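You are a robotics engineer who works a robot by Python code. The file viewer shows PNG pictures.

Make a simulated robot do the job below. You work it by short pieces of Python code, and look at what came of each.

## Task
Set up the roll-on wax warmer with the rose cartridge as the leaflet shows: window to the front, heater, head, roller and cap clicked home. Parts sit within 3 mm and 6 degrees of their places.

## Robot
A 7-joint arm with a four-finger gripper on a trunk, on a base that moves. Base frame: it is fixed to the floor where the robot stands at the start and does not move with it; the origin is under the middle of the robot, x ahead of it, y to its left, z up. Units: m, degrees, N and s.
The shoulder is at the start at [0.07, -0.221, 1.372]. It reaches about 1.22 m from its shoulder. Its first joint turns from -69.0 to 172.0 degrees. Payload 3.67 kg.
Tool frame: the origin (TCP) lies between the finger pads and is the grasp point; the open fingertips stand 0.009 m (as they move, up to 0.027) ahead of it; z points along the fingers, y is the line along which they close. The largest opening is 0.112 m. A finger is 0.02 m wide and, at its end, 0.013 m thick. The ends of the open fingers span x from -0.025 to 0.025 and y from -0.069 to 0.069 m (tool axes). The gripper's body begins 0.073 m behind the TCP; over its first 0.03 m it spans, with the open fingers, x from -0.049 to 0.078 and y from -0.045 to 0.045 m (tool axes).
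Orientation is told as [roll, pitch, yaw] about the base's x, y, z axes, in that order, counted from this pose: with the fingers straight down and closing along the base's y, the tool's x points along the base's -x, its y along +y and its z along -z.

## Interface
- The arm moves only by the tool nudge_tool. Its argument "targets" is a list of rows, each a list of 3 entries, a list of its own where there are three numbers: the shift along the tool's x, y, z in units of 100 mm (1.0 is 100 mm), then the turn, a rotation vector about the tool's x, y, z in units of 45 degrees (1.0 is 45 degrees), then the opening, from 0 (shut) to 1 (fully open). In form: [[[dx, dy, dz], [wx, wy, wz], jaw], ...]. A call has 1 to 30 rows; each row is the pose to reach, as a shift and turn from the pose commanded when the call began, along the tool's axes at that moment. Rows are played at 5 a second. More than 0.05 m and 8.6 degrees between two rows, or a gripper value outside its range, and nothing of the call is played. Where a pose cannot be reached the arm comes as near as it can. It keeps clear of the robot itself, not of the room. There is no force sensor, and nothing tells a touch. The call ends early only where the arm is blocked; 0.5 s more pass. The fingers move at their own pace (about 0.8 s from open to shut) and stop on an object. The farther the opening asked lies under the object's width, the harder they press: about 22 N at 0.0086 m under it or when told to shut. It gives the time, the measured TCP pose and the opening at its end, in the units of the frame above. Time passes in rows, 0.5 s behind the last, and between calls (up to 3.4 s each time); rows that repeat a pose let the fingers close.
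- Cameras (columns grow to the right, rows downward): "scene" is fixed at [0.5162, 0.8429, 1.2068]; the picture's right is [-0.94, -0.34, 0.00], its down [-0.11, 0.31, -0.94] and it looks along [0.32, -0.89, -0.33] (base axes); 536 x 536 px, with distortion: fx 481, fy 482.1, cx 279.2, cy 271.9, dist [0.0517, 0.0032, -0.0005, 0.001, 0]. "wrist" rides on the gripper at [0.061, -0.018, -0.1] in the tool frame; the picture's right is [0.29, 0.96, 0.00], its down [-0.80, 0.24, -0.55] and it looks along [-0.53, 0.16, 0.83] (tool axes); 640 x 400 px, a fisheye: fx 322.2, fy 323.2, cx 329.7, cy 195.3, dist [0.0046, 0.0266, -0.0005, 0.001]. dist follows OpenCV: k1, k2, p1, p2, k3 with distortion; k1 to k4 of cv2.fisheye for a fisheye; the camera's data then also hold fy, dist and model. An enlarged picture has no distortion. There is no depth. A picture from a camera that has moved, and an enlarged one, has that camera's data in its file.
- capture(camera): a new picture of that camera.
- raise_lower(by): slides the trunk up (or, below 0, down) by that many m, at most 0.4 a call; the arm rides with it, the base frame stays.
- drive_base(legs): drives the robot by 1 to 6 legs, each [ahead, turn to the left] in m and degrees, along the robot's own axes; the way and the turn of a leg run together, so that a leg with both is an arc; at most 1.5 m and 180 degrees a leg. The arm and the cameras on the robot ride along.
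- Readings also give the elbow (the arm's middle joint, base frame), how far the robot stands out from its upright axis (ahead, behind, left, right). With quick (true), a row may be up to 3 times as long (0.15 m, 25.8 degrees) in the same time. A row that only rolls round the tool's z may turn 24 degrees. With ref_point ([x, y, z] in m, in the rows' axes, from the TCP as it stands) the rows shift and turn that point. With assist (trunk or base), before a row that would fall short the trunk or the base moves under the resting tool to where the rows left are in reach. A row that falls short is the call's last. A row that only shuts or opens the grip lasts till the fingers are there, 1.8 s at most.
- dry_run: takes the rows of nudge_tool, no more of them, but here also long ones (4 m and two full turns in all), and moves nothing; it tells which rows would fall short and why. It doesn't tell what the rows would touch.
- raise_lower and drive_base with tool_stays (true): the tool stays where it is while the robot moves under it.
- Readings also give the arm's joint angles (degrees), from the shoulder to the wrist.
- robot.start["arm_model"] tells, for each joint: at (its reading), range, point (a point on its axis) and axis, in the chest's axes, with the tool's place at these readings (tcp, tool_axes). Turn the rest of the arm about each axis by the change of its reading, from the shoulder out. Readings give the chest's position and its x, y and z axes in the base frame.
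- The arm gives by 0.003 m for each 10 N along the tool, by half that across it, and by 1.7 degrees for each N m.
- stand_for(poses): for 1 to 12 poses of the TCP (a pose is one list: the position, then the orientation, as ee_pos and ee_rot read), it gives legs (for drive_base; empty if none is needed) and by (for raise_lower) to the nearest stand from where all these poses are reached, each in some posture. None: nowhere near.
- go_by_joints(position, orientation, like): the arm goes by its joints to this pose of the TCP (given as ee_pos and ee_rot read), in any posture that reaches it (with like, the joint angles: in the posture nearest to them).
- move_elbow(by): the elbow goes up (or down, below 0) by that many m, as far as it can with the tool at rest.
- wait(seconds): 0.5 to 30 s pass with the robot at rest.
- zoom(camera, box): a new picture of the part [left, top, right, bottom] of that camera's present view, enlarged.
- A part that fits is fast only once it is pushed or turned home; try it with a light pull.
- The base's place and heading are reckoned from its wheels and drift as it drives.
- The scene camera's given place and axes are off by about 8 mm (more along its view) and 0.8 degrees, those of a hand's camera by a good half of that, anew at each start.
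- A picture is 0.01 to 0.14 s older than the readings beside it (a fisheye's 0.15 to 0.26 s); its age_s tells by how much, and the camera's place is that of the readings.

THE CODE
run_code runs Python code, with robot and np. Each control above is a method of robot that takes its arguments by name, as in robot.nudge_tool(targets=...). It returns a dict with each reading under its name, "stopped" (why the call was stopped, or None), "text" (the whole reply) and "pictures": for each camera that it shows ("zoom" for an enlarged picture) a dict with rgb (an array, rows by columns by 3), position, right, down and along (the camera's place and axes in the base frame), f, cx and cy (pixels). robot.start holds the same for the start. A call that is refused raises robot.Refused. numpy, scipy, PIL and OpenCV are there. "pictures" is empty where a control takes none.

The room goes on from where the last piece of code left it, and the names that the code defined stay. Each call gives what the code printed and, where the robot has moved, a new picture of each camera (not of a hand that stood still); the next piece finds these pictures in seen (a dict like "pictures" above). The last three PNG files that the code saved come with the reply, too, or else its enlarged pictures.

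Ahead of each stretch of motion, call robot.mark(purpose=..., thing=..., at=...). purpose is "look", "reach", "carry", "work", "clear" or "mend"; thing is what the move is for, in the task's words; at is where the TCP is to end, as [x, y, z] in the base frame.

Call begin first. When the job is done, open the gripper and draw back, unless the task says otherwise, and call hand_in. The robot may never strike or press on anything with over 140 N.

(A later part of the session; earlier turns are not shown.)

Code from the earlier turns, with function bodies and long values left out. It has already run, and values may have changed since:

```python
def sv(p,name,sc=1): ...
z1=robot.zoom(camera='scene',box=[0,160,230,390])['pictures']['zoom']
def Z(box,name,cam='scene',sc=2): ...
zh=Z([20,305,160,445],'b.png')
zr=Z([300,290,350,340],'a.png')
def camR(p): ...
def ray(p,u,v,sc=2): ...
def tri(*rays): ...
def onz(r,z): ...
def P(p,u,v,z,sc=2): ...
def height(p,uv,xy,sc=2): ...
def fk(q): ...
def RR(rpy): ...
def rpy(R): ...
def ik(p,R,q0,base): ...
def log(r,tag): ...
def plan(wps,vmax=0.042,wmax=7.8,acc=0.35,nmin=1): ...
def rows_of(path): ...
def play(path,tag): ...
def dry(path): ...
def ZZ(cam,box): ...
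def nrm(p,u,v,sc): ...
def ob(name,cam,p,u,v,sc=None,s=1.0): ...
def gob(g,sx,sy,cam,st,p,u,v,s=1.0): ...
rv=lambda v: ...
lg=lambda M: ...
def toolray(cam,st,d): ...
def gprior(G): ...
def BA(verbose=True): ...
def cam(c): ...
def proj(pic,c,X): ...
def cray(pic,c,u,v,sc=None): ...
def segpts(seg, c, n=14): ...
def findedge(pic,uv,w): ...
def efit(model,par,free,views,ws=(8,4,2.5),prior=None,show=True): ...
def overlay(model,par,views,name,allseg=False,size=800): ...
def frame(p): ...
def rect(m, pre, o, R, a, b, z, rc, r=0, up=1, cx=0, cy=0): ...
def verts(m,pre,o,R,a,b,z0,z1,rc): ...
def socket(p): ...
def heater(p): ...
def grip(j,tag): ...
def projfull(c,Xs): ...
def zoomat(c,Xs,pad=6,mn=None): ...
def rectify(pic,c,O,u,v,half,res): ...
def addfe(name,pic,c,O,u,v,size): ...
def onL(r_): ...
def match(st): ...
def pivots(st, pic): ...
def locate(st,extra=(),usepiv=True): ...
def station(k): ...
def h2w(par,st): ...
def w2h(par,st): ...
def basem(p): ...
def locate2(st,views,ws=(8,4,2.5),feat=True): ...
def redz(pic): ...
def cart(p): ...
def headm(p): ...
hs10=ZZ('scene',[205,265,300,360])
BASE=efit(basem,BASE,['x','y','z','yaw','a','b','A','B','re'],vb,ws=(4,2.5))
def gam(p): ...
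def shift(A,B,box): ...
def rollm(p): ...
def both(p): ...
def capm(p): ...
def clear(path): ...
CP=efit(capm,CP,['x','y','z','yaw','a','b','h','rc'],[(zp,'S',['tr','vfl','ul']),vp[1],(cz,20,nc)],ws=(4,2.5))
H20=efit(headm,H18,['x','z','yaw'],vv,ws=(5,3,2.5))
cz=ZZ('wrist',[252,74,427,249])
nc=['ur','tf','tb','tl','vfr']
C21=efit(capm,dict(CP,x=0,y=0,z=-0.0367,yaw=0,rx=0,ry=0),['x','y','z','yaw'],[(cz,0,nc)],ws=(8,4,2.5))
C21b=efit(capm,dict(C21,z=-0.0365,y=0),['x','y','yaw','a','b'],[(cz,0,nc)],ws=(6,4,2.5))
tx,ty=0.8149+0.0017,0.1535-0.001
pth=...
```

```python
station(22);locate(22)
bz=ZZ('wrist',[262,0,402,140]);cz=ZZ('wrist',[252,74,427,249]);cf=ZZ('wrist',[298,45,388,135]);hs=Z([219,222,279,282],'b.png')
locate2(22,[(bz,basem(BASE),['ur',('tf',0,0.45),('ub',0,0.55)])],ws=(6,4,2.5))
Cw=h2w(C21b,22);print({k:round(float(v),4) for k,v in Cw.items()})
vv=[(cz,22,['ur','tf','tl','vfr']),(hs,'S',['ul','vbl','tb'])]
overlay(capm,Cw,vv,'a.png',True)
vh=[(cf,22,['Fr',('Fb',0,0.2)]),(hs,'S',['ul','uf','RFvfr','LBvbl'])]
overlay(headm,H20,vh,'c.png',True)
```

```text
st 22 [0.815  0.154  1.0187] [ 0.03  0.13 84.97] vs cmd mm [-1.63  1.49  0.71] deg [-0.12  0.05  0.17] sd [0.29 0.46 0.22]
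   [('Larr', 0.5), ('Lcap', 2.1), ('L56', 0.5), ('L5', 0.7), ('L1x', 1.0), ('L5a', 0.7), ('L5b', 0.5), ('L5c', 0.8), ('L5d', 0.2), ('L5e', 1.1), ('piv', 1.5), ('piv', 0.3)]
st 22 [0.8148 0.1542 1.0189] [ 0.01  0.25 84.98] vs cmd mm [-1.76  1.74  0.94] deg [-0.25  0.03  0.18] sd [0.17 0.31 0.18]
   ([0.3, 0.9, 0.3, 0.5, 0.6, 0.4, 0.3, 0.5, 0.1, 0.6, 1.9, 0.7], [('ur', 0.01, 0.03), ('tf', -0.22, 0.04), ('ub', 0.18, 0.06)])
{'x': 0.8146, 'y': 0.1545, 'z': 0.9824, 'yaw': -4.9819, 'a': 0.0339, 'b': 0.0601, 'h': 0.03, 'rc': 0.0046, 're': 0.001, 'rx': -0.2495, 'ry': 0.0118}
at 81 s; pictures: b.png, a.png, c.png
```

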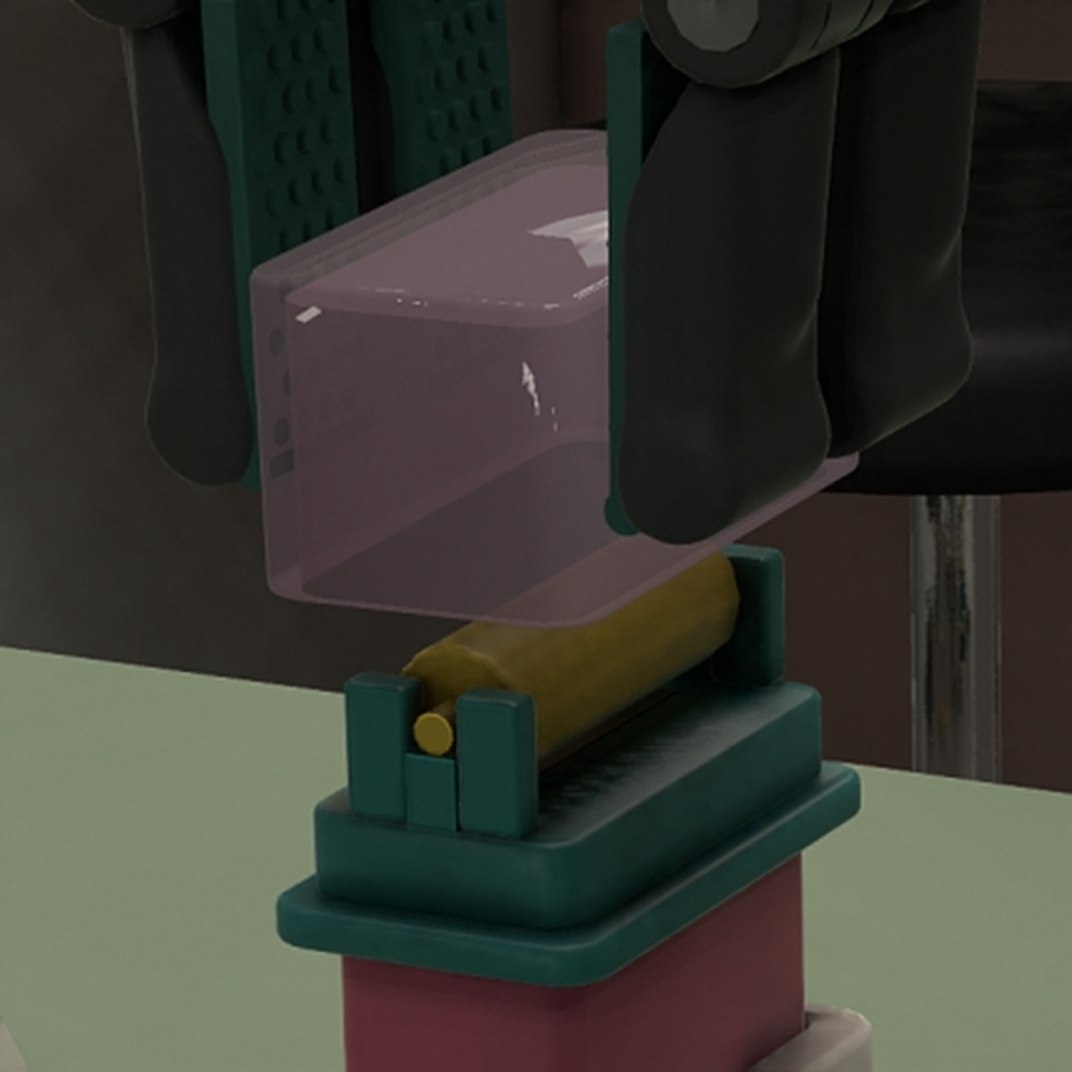

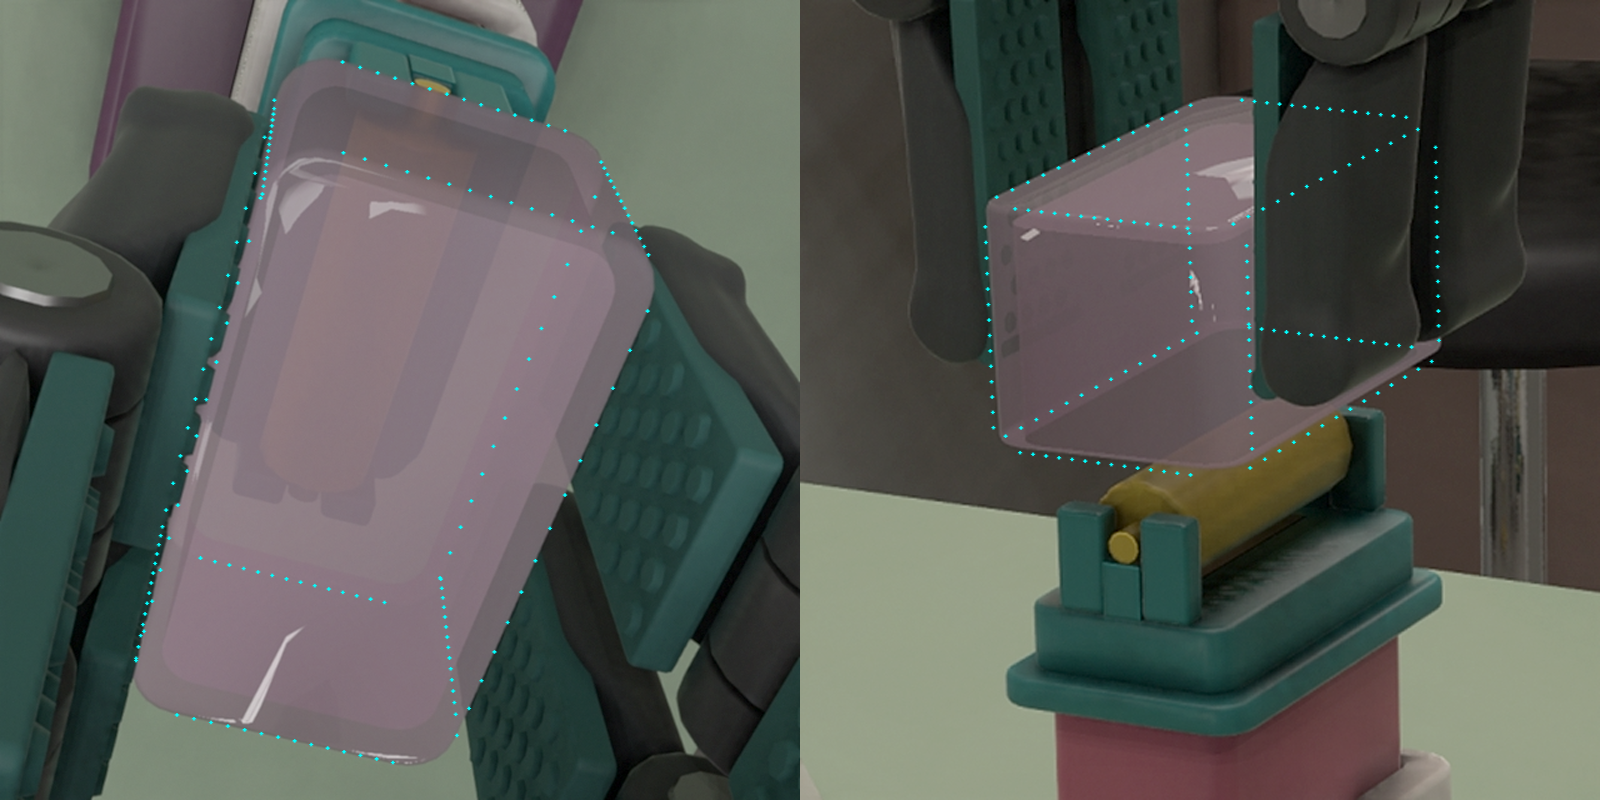

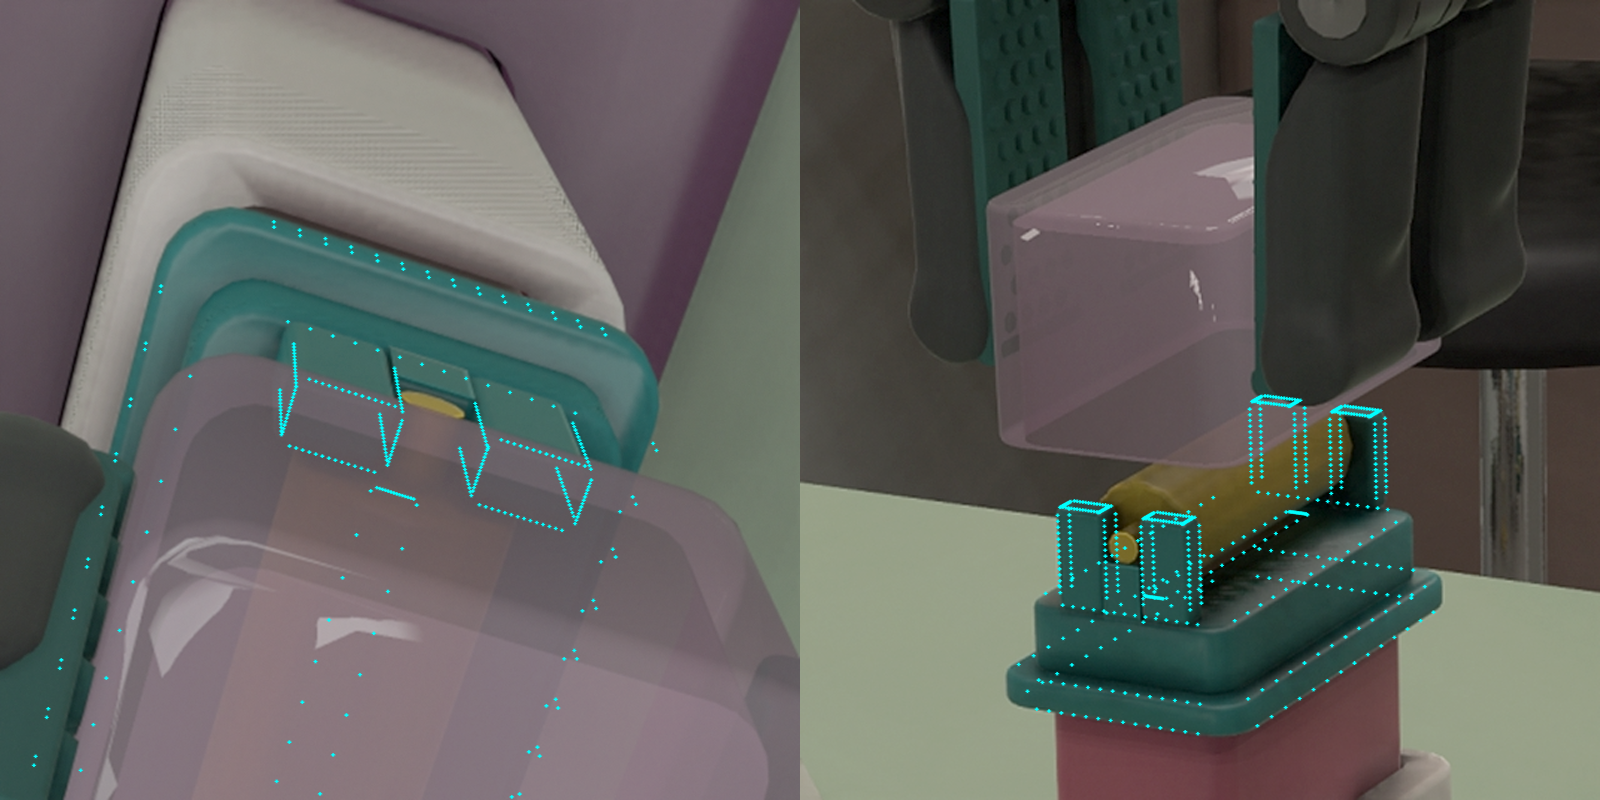

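```python
vv=[(cz,22,['ur','tf','tl','vfr']),(cf,22,['ur']),(hs,'S',['ul',('uf',0,0.3),('uf',0.62,1),'vbl','tb',('tr',0.7,1)])]
C22=efit(capm,dict(Cw,z=0.9835,h=0.0293,a=0.0335,b=0.0595,x=0.8144,y=0.154),['x','y','z','yaw','rx','ry','h','a','b'],vv,ws=(6,4,2.5))
overlay(capm,C22,[vv[0],vv[2]],'a.png',False)
vh=[(cf,22,['ur',('Fb',0,0.2)]),(hs,'S',['ul','uf','RFvfr','LBvbl','LBr','LFr'])]
H22=efit(headm,dict(H20,y=0.153,x=0.8150),['x','y','z','yaw'],vh,ws=(6,4,2.5))
overlay(headm,H22,vh,'c.png',True)
```

```text
{'x': 0.8144, 'y': 0.1542, 'z': 0.9831, 'yaw': -4.9098, 'a': 0.0337, 'b': 0.0598, 'h': 0.0298, 'rc': 0.0046, 're': 0.001, 'rx': -0.3699, 'ry': 0.8445}
  [('22', 'ur', -0.02, 0.02), ('22', 'tf', 0.04, 0.03), ('22', 'tl', 0.03, 0.13), ('22', 'vfr', -0.05, 0.06), ('22', 'ur', -0.02, 0.01), ('S', 'ul', -0.0, 0.03), ('S', 'uf', -0.01, 0.02), ('S', 'uf', 0.0, 0.02), ('S', 'vbl', -0.01, 0.03), ('S', 'tb', 0.0, 0.01), ('S', 'tr', 0.01, 0.21)]
{'x': 0.8151, 'y': 0.1529, 'z': 0.9489, 'yaw': -5.182, 'a': 0.0339, 'b': 0.0596, 'fh': 0.0037, 'ba': 0.0282, 'bb': 0.053, 'h': 0.0125, 'sa': 0.003, 'sb': 0.0379, 'pa': 0.0063, 'pb': 0.0038, 'px': 0.0057, 'py': 0.0248, 'ph': 0.0254, 'rx': 0.0, 'ry': 0.0}
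  [('22', 'ur', 0.01, 0.03), ('22', 'Fb', -0.04, 0.01), ('S', 'ul', 0.06, 0.04), ('S', 'uf', 0.18, 0.11), ('S', 'RFvfr', -0.15, 0.12), ('S', 'LBvbl', 0.02, 0.04), ('S', 'LBr', -0.1, 0.11), ('S', 'LFr', -0.05, 0.03)]
at 81 s; pictures: a.png, c.png
```

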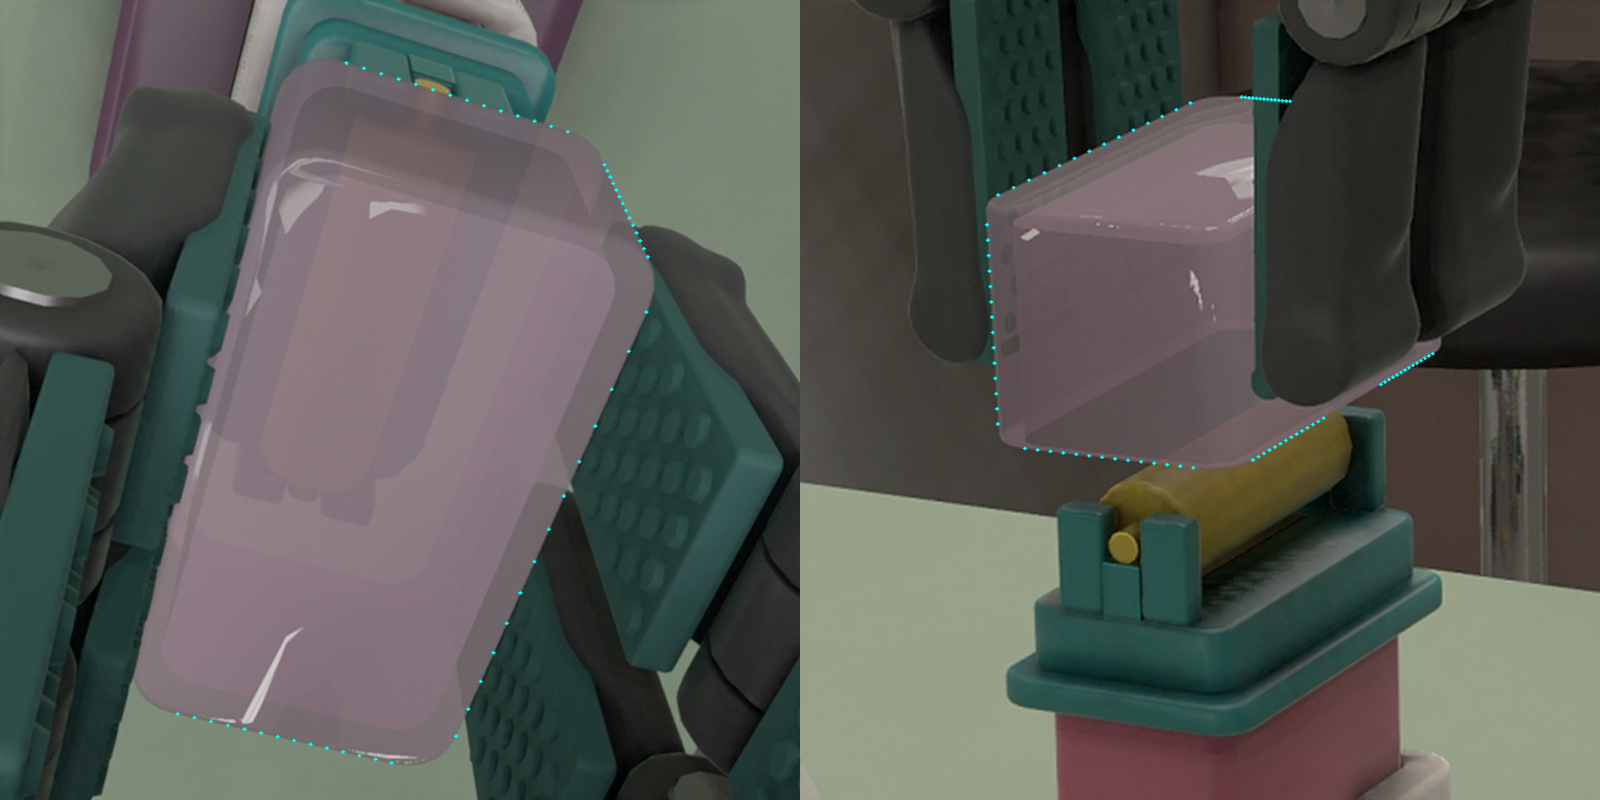

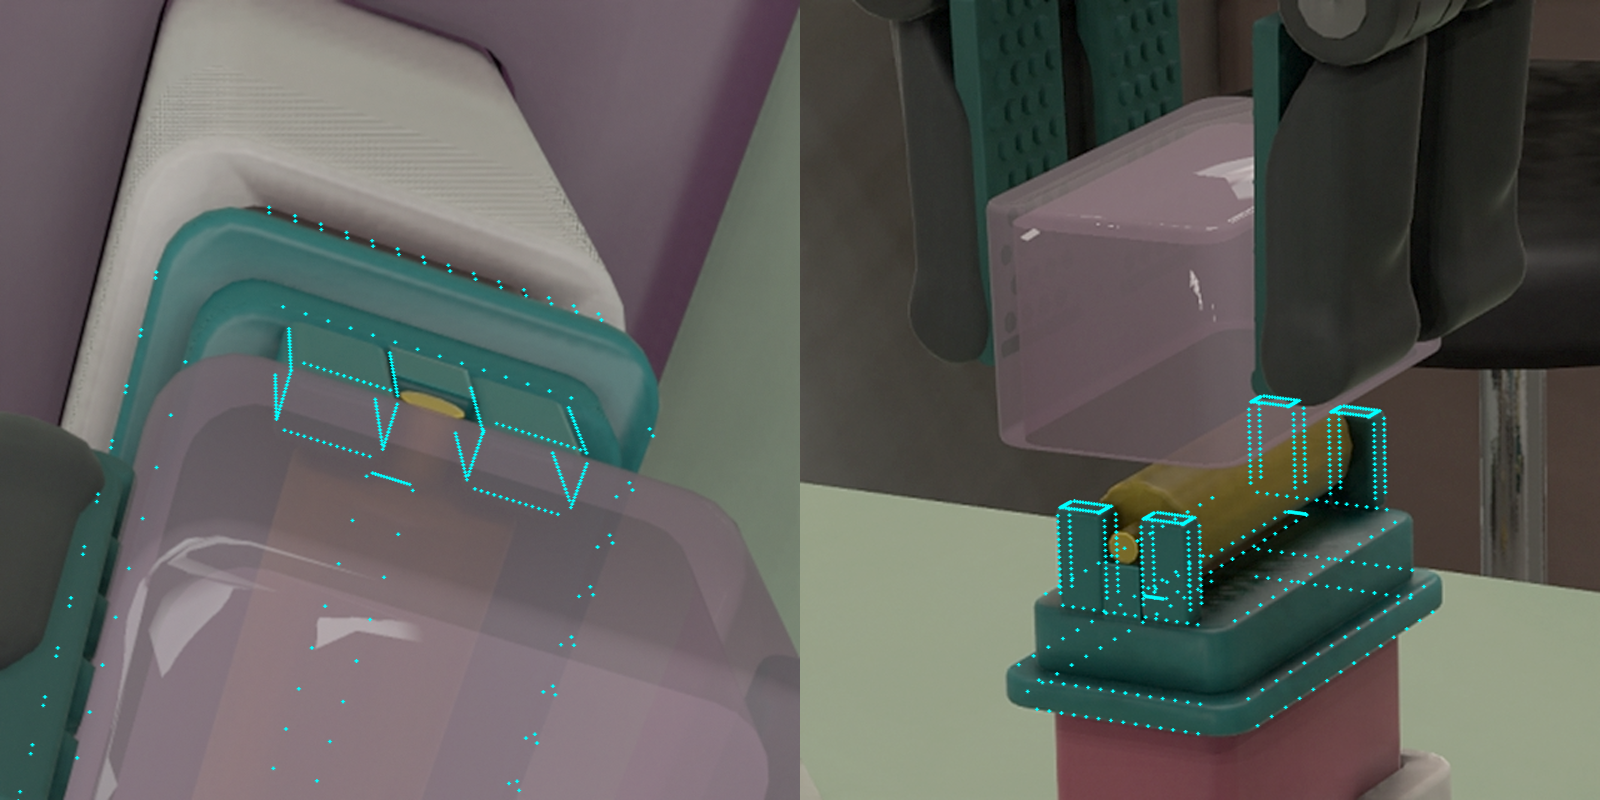

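```python
robot.mark(purpose='work',thing='cap',at=[0.815,0.153,0.9885])
Rq=rv(np.radians([0.3,-0.7,0]))@RR([0,0,84.65])
pth=plan([([0.8167,0.1514,1.013],Rq,None),([0.8166,0.1516,0.981],Rq,None)],vmax=0.0042,acc=0.5)
pth.append(pth[-1])
r=play(pth,'press cap')
```

```text
press cap t 83.2 pos [0.8155, 0.1527, 0.9899] rot [-0.6, -0.3, 84.4] w 0.0339 q [128.1, -7.6, 10.6, 112.1, -14.5, -15.6, -39.8] stopped None base [0.169, 0.0231, 18.4] chest [0.1675, 0.0266, 1.3718]
  cmd [0.8166 0.1516 0.981 ] [-0.67 -0.36 84.65] diff mm [-1.1  1.1  8.9]
at 83 s; pictures: scene, wrist
```

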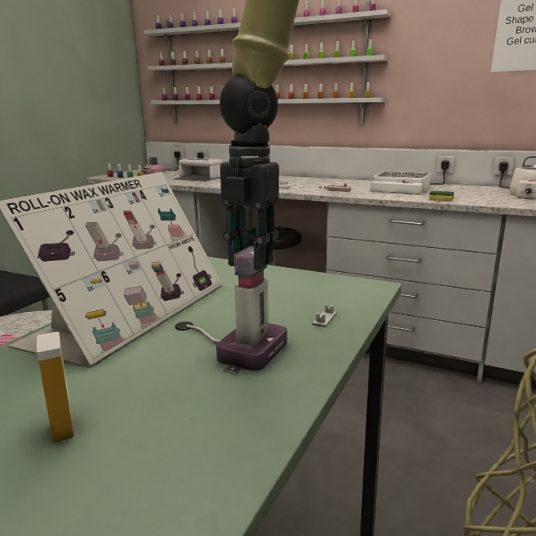

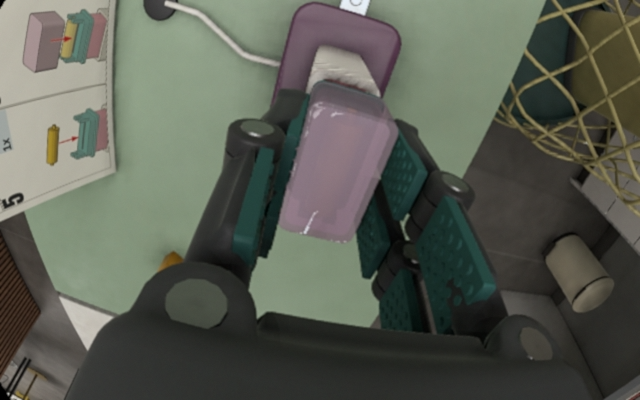

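```python
station(23);locate(23)
hs=Z([222,235,282,295],'b.png');hs23=hs;cz=ZZ('wrist',[252,74,427,249])
Cw=h2w(w2h(C22,22),23);print({k:round(float(v),4) for k,v in Cw.items()})
vv=[(cz,23,['tf','tl','vfr']),(hs,'S',['ul','vbl','tb'])]
C23=efit(capm,Cw,['x','y','z','yaw'],vv,ws=(5,3,2.5))
overlay(capm,C23,vv,'a.png',False)
```

```text
st 23 [0.815  0.1527 0.9886] [-0.71 -0.25 84.43] vs cmd mm [-1.55  1.14  7.59] deg [-0.12 -0.03 -0.22] sd [0.27 0.43 0.21]
   [('Larr', 0.4), ('L56', 0.4), ('L5', 0.7), ('L5a', 0.3), ('L5b', 0.2), ('L5c', 0.3), ('L5d', 0.3), ('L5e', 0.1), ('piv', 0.6), ('piv', 0.4)]
{'x': 0.8151, 'y': 0.153, 'z': 0.9528, 'yaw': -5.4543, 'a': 0.0337, 'b': 0.0598, 'h': 0.0298, 'rc': 0.0046, 're': 0.001, 'rx': 0.1281, 'ry': 0.1229}
{'x': 0.8152, 'y': 0.1528, 'z': 0.9531, 'yaw': -5.4672, 'a': 0.0337, 'b': 0.0598, 'h': 0.0298, 'rc': 0.0046, 're': 0.001, 'rx': 0.1281, 'ry': 0.1229}
  [('23', 'tf', 0.06, 0.03), ('23', 'tl', -0.06, 0.06), ('23', 'vfr', -0.05, 0.03), ('S', 'ul', -0.04, 0.12), ('S', 'vbl', 0.04, 0.06), ('S', 'tb', 0.0, 0.03)]
at 83 s; pictures: b.png, a.png
```

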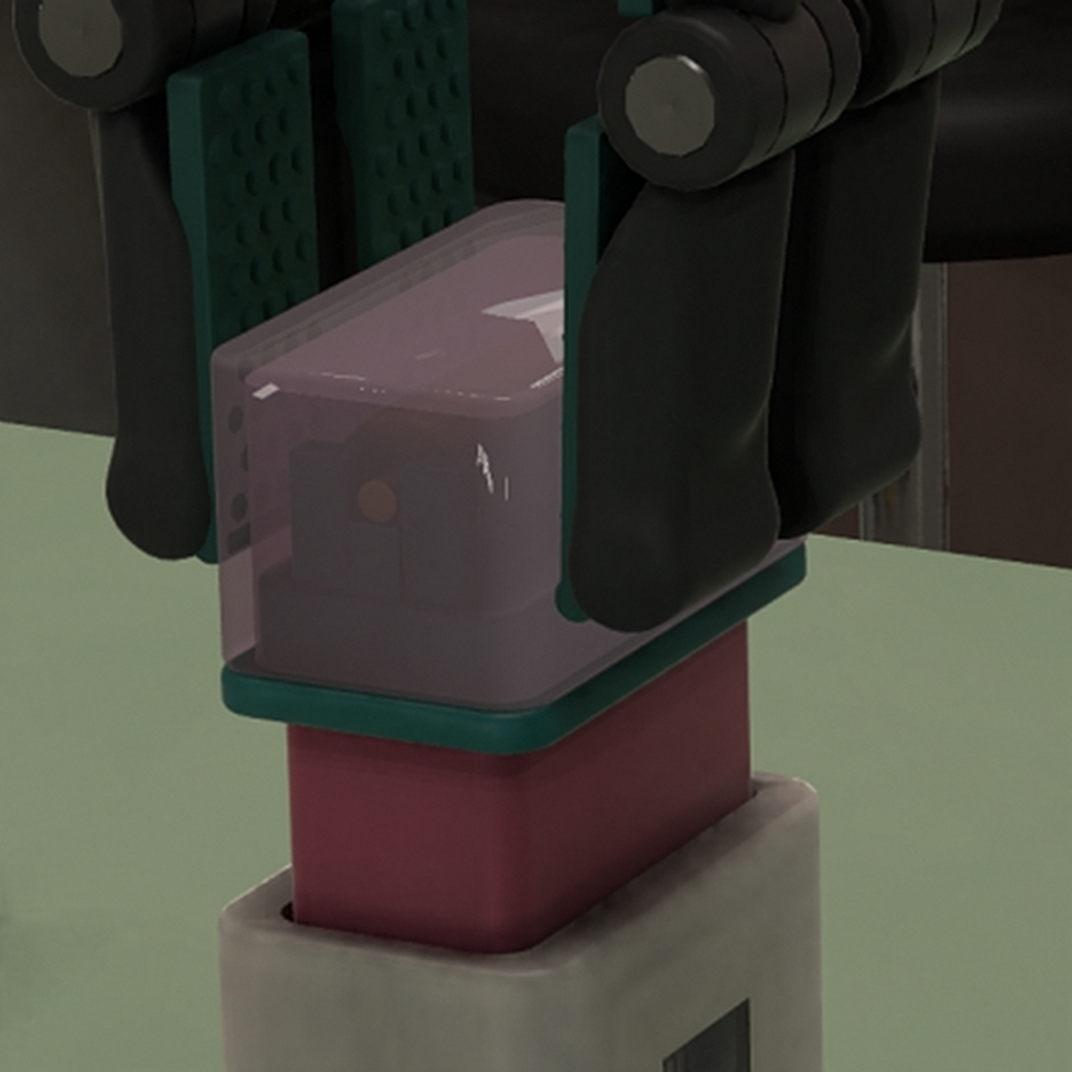

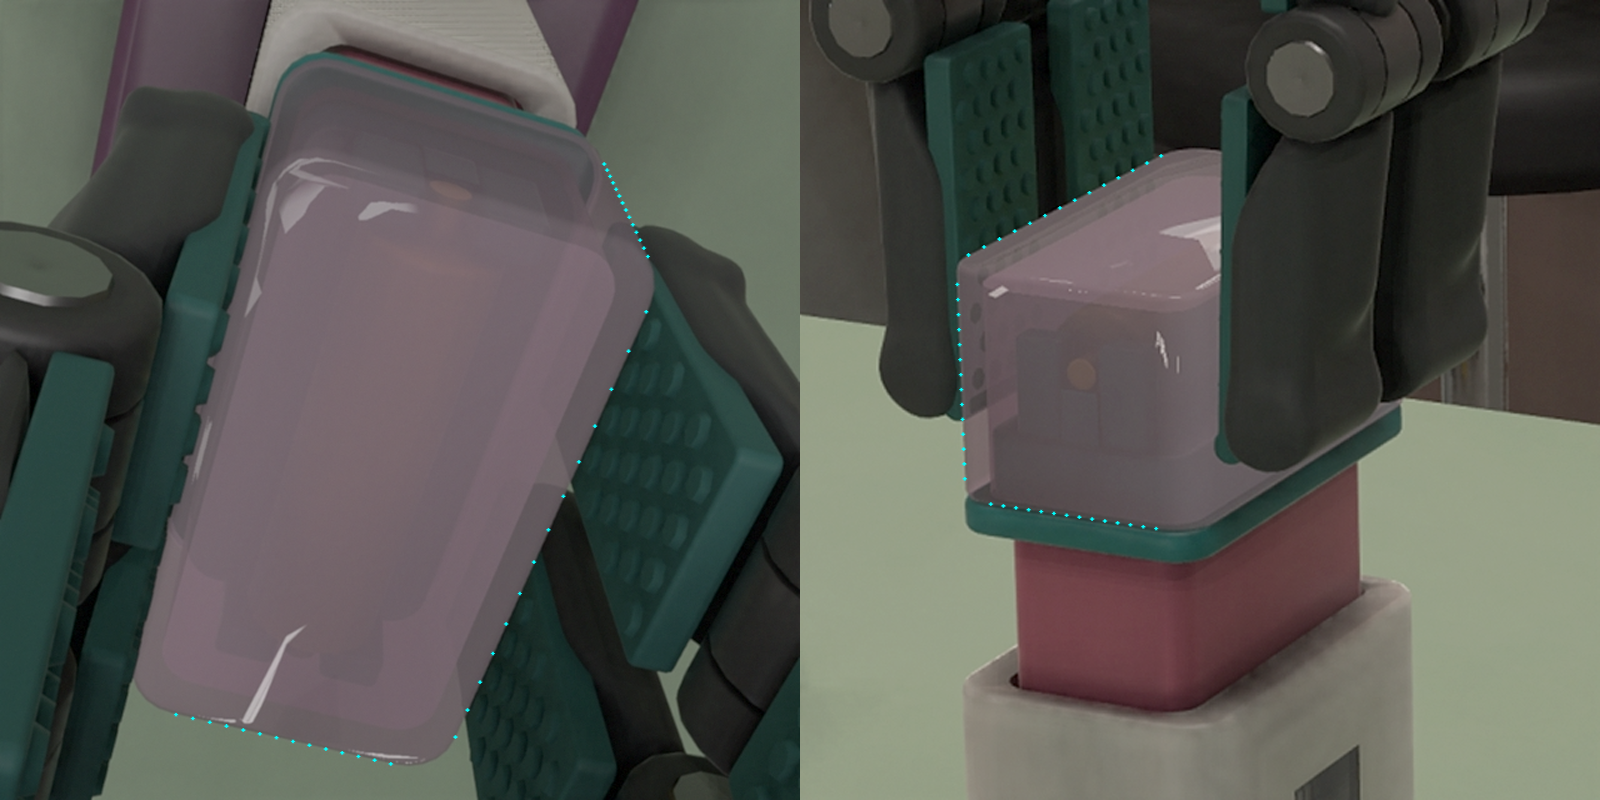

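```python
robot.mark(purpose='work',thing='cap',at=[0.815,0.153,0.9905])
r=play(plan([([0.8166,0.1516,0.9898],Rq,None)],vmax=0.005,acc=0.6),'pull cap')
hs=Z([222,235,282,295],'b.png')
print('flange underside',shift(hs23,hs,(130,355,280,385)),'hand',shift(hs23,hs,(300,25,370,85)))
```

```text
pull cap t 84.2 pos [0.8149, 0.1522, 0.9909] rot [-0.7, -0.3, 84.4] w 0.0339 q [128.5, -7.6, 10.6, 112.5, -14.5, -15.5, -39.7] stopped None base [0.169, 0.0231, 18.4] chest [0.1685, 0.0262, 1.3716]
  cmd [0.8166 0.1516 0.9898] [-0.67 -0.36 84.65] diff mm [-1.7  0.6  1.1]
flange underside (np.int64(4), np.int64(-5), 1.0) hand (np.int64(3), np.int64(-6), 0.99)
at 84 s; pictures: scene, wrist, b.png
```

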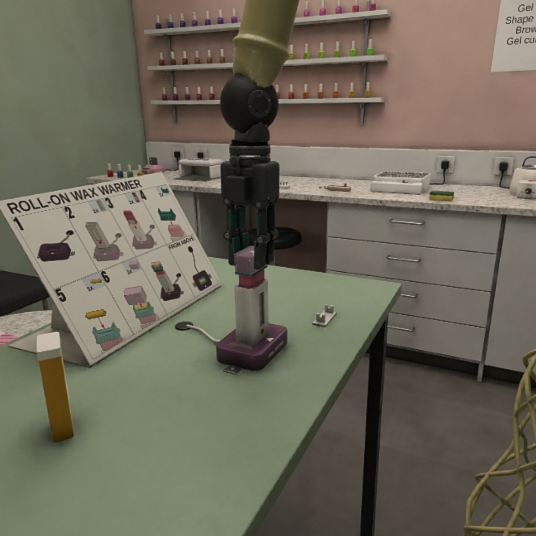

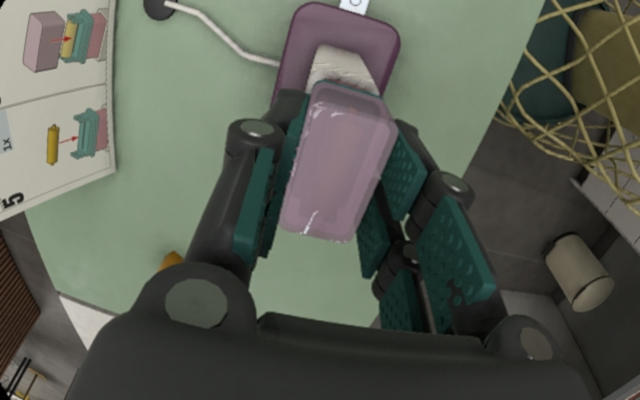

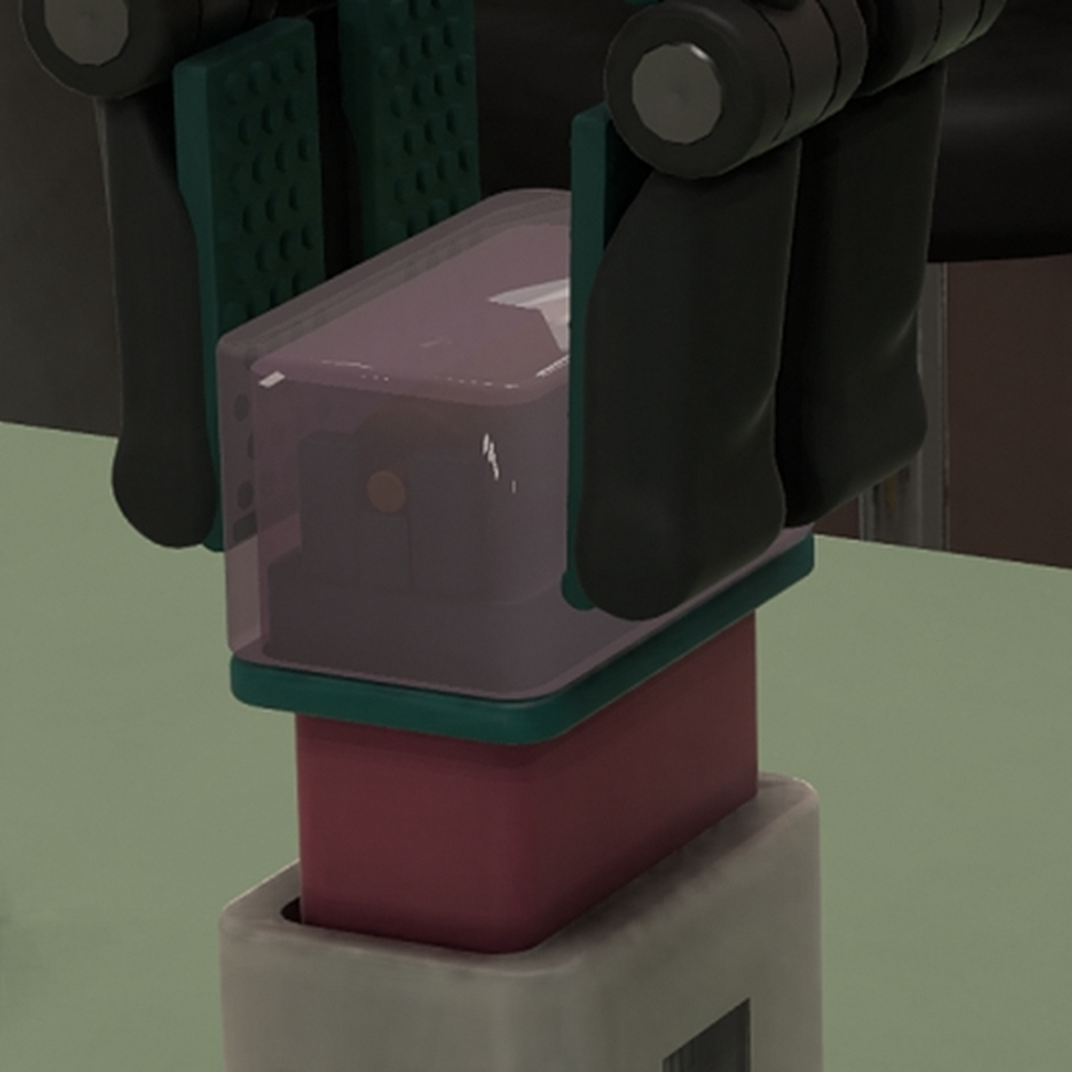

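```python
robot.mark(purpose='clear',thing='cap',at=[0.74,0.07,1.12])
pz=np.array([0.8172,0.1516,0.9868])
r=play([(pz,Rq,0.0)]+[(pz,Rq,0.55)]*2,'release cap')
pth=plan([([0.8165,0.151,1.025],[0,0,84.7],0.6),([0.795,0.128,1.08],[0,0,84.7],0.9),([0.74,0.07,1.12],[0,0,84.7],1.0)],vmax=0.03,acc=0.2)
r=play(pth,'draw back')
```

```text
release cap t 85.1 pos [0.8156, 0.1521, 0.9887] rot [-0.7, -0.3, 84.4] w 0.0613 q [128.3, -7.7, 10.5, 112.3, -14.5, -15.4, -39.7] stopped None base [0.169, 0.0231, 18.4] chest [0.1682, 0.0262, 1.3718]
  cmd [0.8172 0.1516 0.9868] [-0.67 -0.36 84.65] diff mm [-1.6  0.5  1.9]
draw back t 87.8 pos [0.7376, 0.0702, 1.1208] rot [-0.3, -0.1, 84.6] w 0.1121 q [147.0, -1.2, 10.8, 129.8, -16.0, -18.0, -41.3] stopped None base [0.169, 0.0231, 18.4] chest [0.1682, 0.0261, 1.3718]
  cmd [0.74 0.07 1.12] [ 0.   0.  84.7] diff mm [-2.4  0.2  0.8]
at 88 s; pictures: scene, wrist
```

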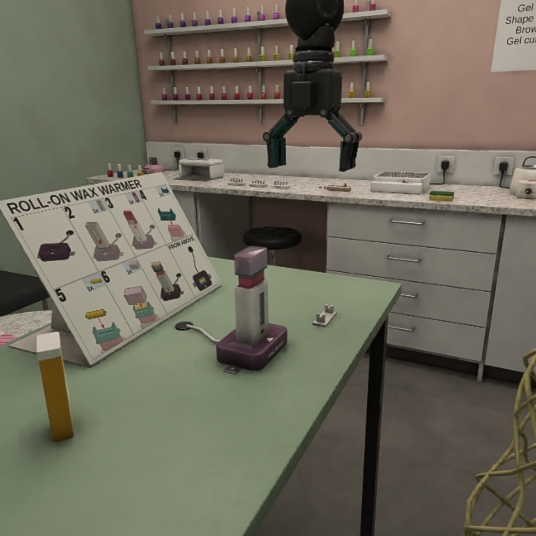

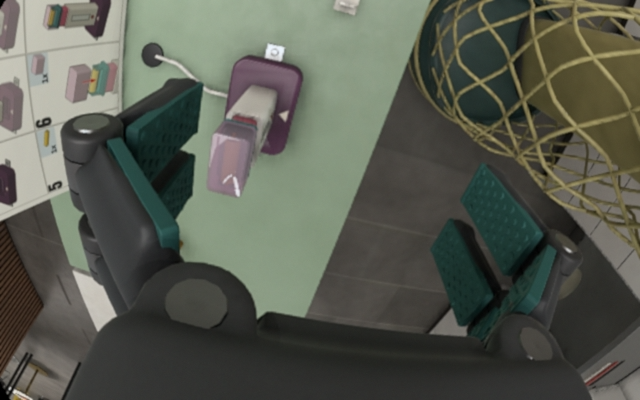

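```python
fa=Z([185,240,325,380],'a.png');hs=ZZ('scene',[222,235,282,295]);Z([185,45,345,205],'b.png','wrist',1.6)
Cf=efit(capm,C23,['x','z'],[(hs,'S',['ul','vbl','tb','vfr','tr'])],ws=(5,3,2.5))
Hf=efit(headm,H22,['x','z'],[(hs,'S',['ul','uf'])],ws=(5,3,2.5))
print('heater red dot',redz(hs10),redz(ZZ('scene',[205,265,300,360])))
print('honey',shift(zh,ZZ('scene',[20,305,160,445]),(60,100,170,260)),'stand',shift(zr,ZZ('scene',[300,290,350,340]),(130,340,300,400)),'leaflet',shift(z1,ZZ('scene',[0,160,230,390]),(30,60,300,200)))
```

```text
{'x': 0.815, 'y': 0.1528, 'z': 0.9535, 'yaw': -5.4672, 'a': 0.0337, 'b': 0.0598, 'h': 0.0298, 'rc': 0.0046, 're': 0.001, 'rx': 0.1281, 'ry': 0.1229}
  [('S', 'ul', 0.04, 0.02), ('S', 'vbl', 0.04, 0.04), ('S', 'tb', -0.0, 0.02), ('S', 'vfr', -0.0, 0.03), ('S', 'tr', -0.05, 0.02)]
{'x': 0.8149, 'y': 0.1529, 'z': 0.949, 'yaw': -5.182, 'a': 0.0339, 'b': 0.0596, 'fh': 0.0037, 'ba': 0.0282, 'bb': 0.053, 'h': 0.0125, 'sa': 0.003, 'sb': 0.0379, 'pa': 0.0063, 'pb': 0.0038, 'px': 0.0057, 'py': 0.0248, 'ph': 0.0254, 'rx': 0.0, 'ry': 0.0}
  [('S', 'ul', 0.0, 0.04), ('S', 'uf', 0.04, 0.07)]
heater red dot [323.4549 371.0941] [250.8367  89.5066]
honey (np.int64(0), np.int64(0), 1.0) stand (np.int64(0), np.int64(0), 0.99) leaflet (np.int64(0), np.int64(0), 1.0)
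at 88 s; pictures: a.png, b.png
```

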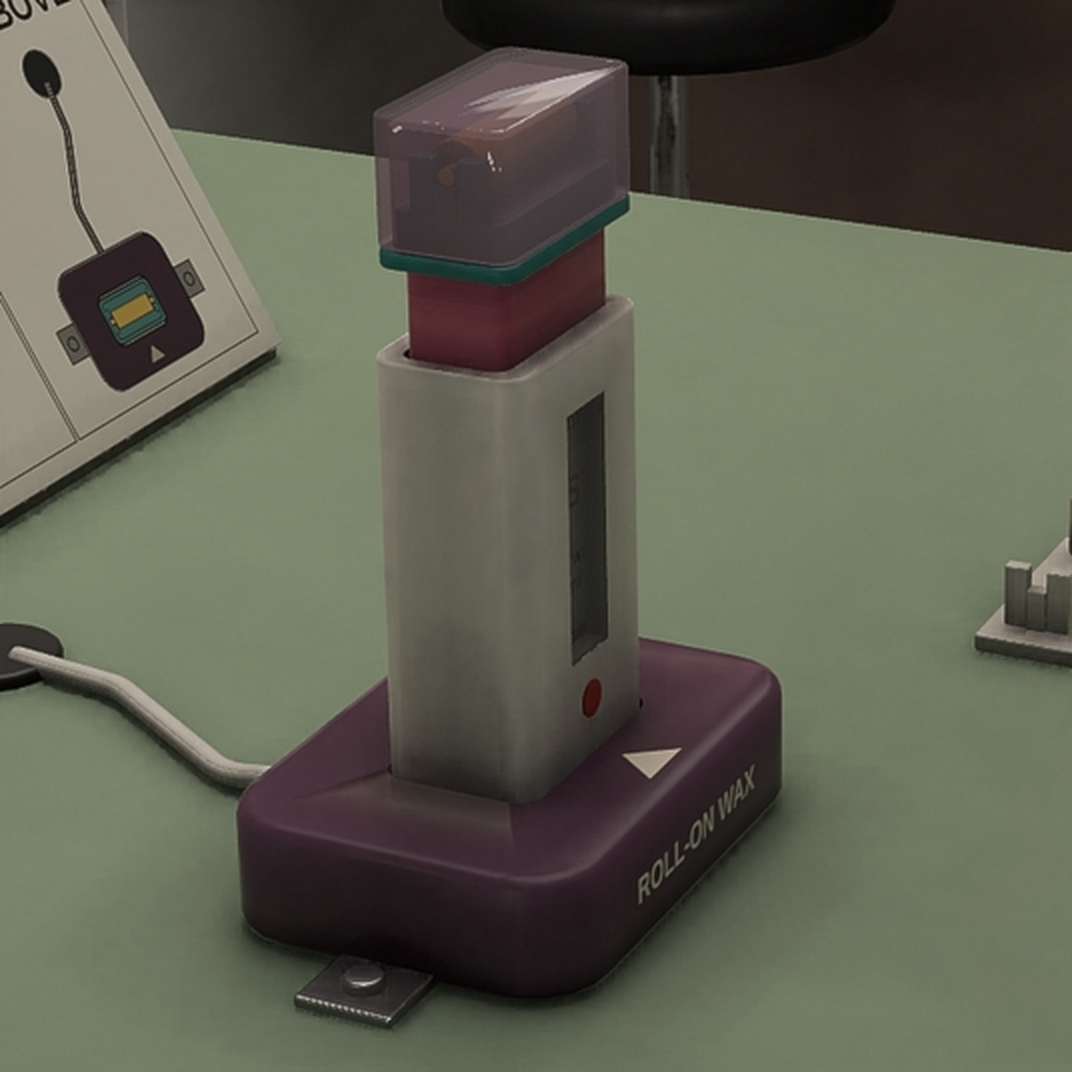

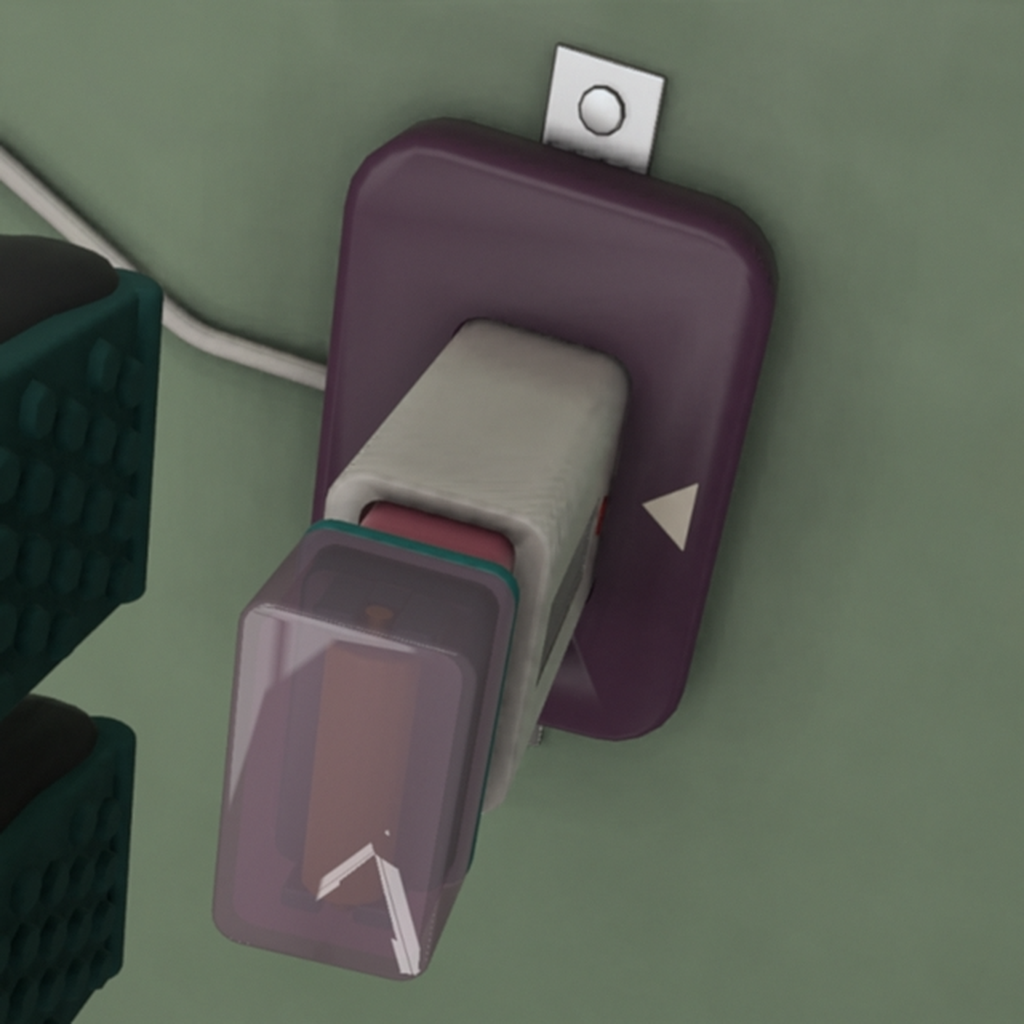

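```python
hn=Z([205,265,300,360],'a.png')
print('heater dot shift px',shift(hs10,hn,(305,350,342,392)))
```

```text
heater dot shift px (np.int64(0), np.int64(0), 0.99)
at 88 s; pictures: a.png
```

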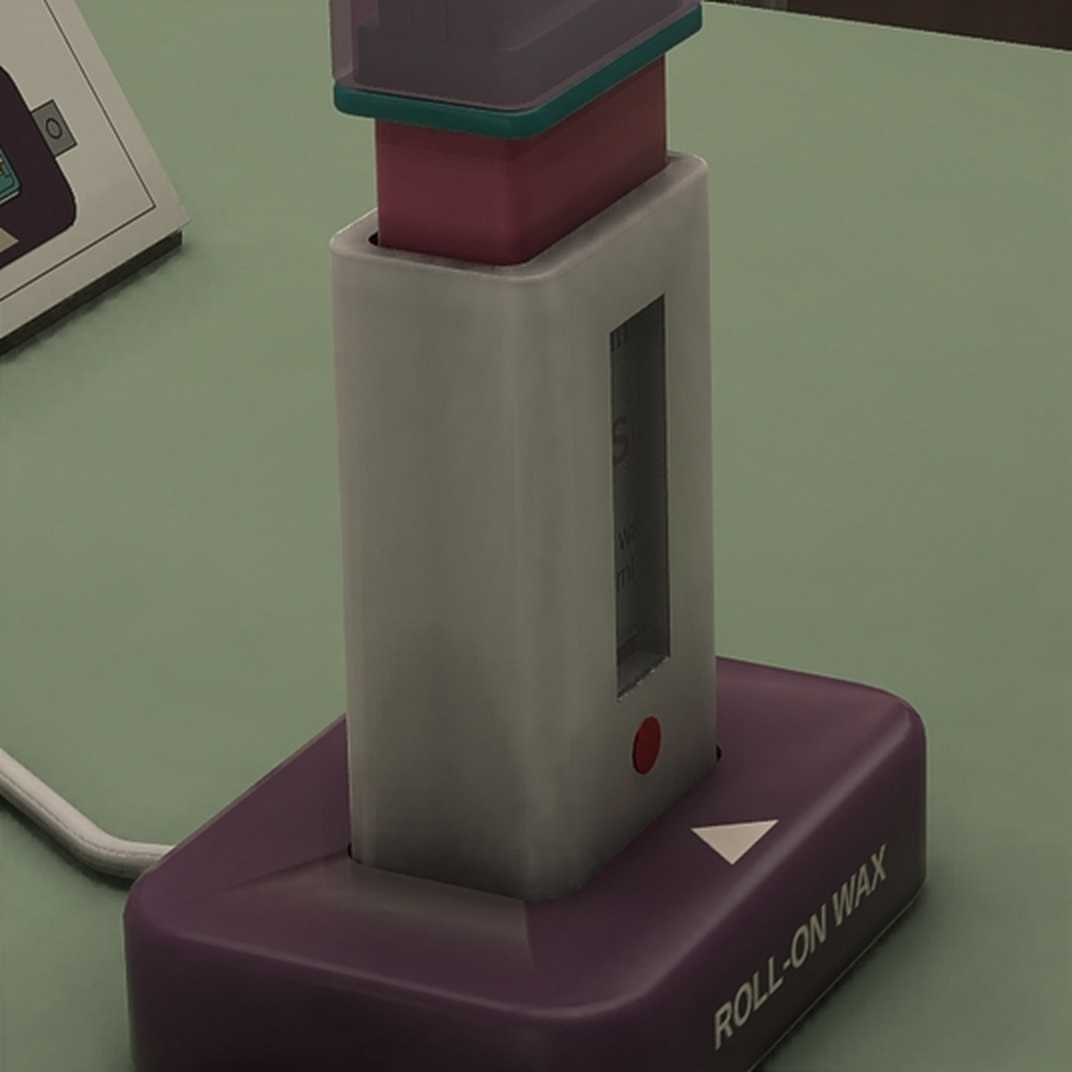

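Request:
hand_in()

```text
Handed in.
```

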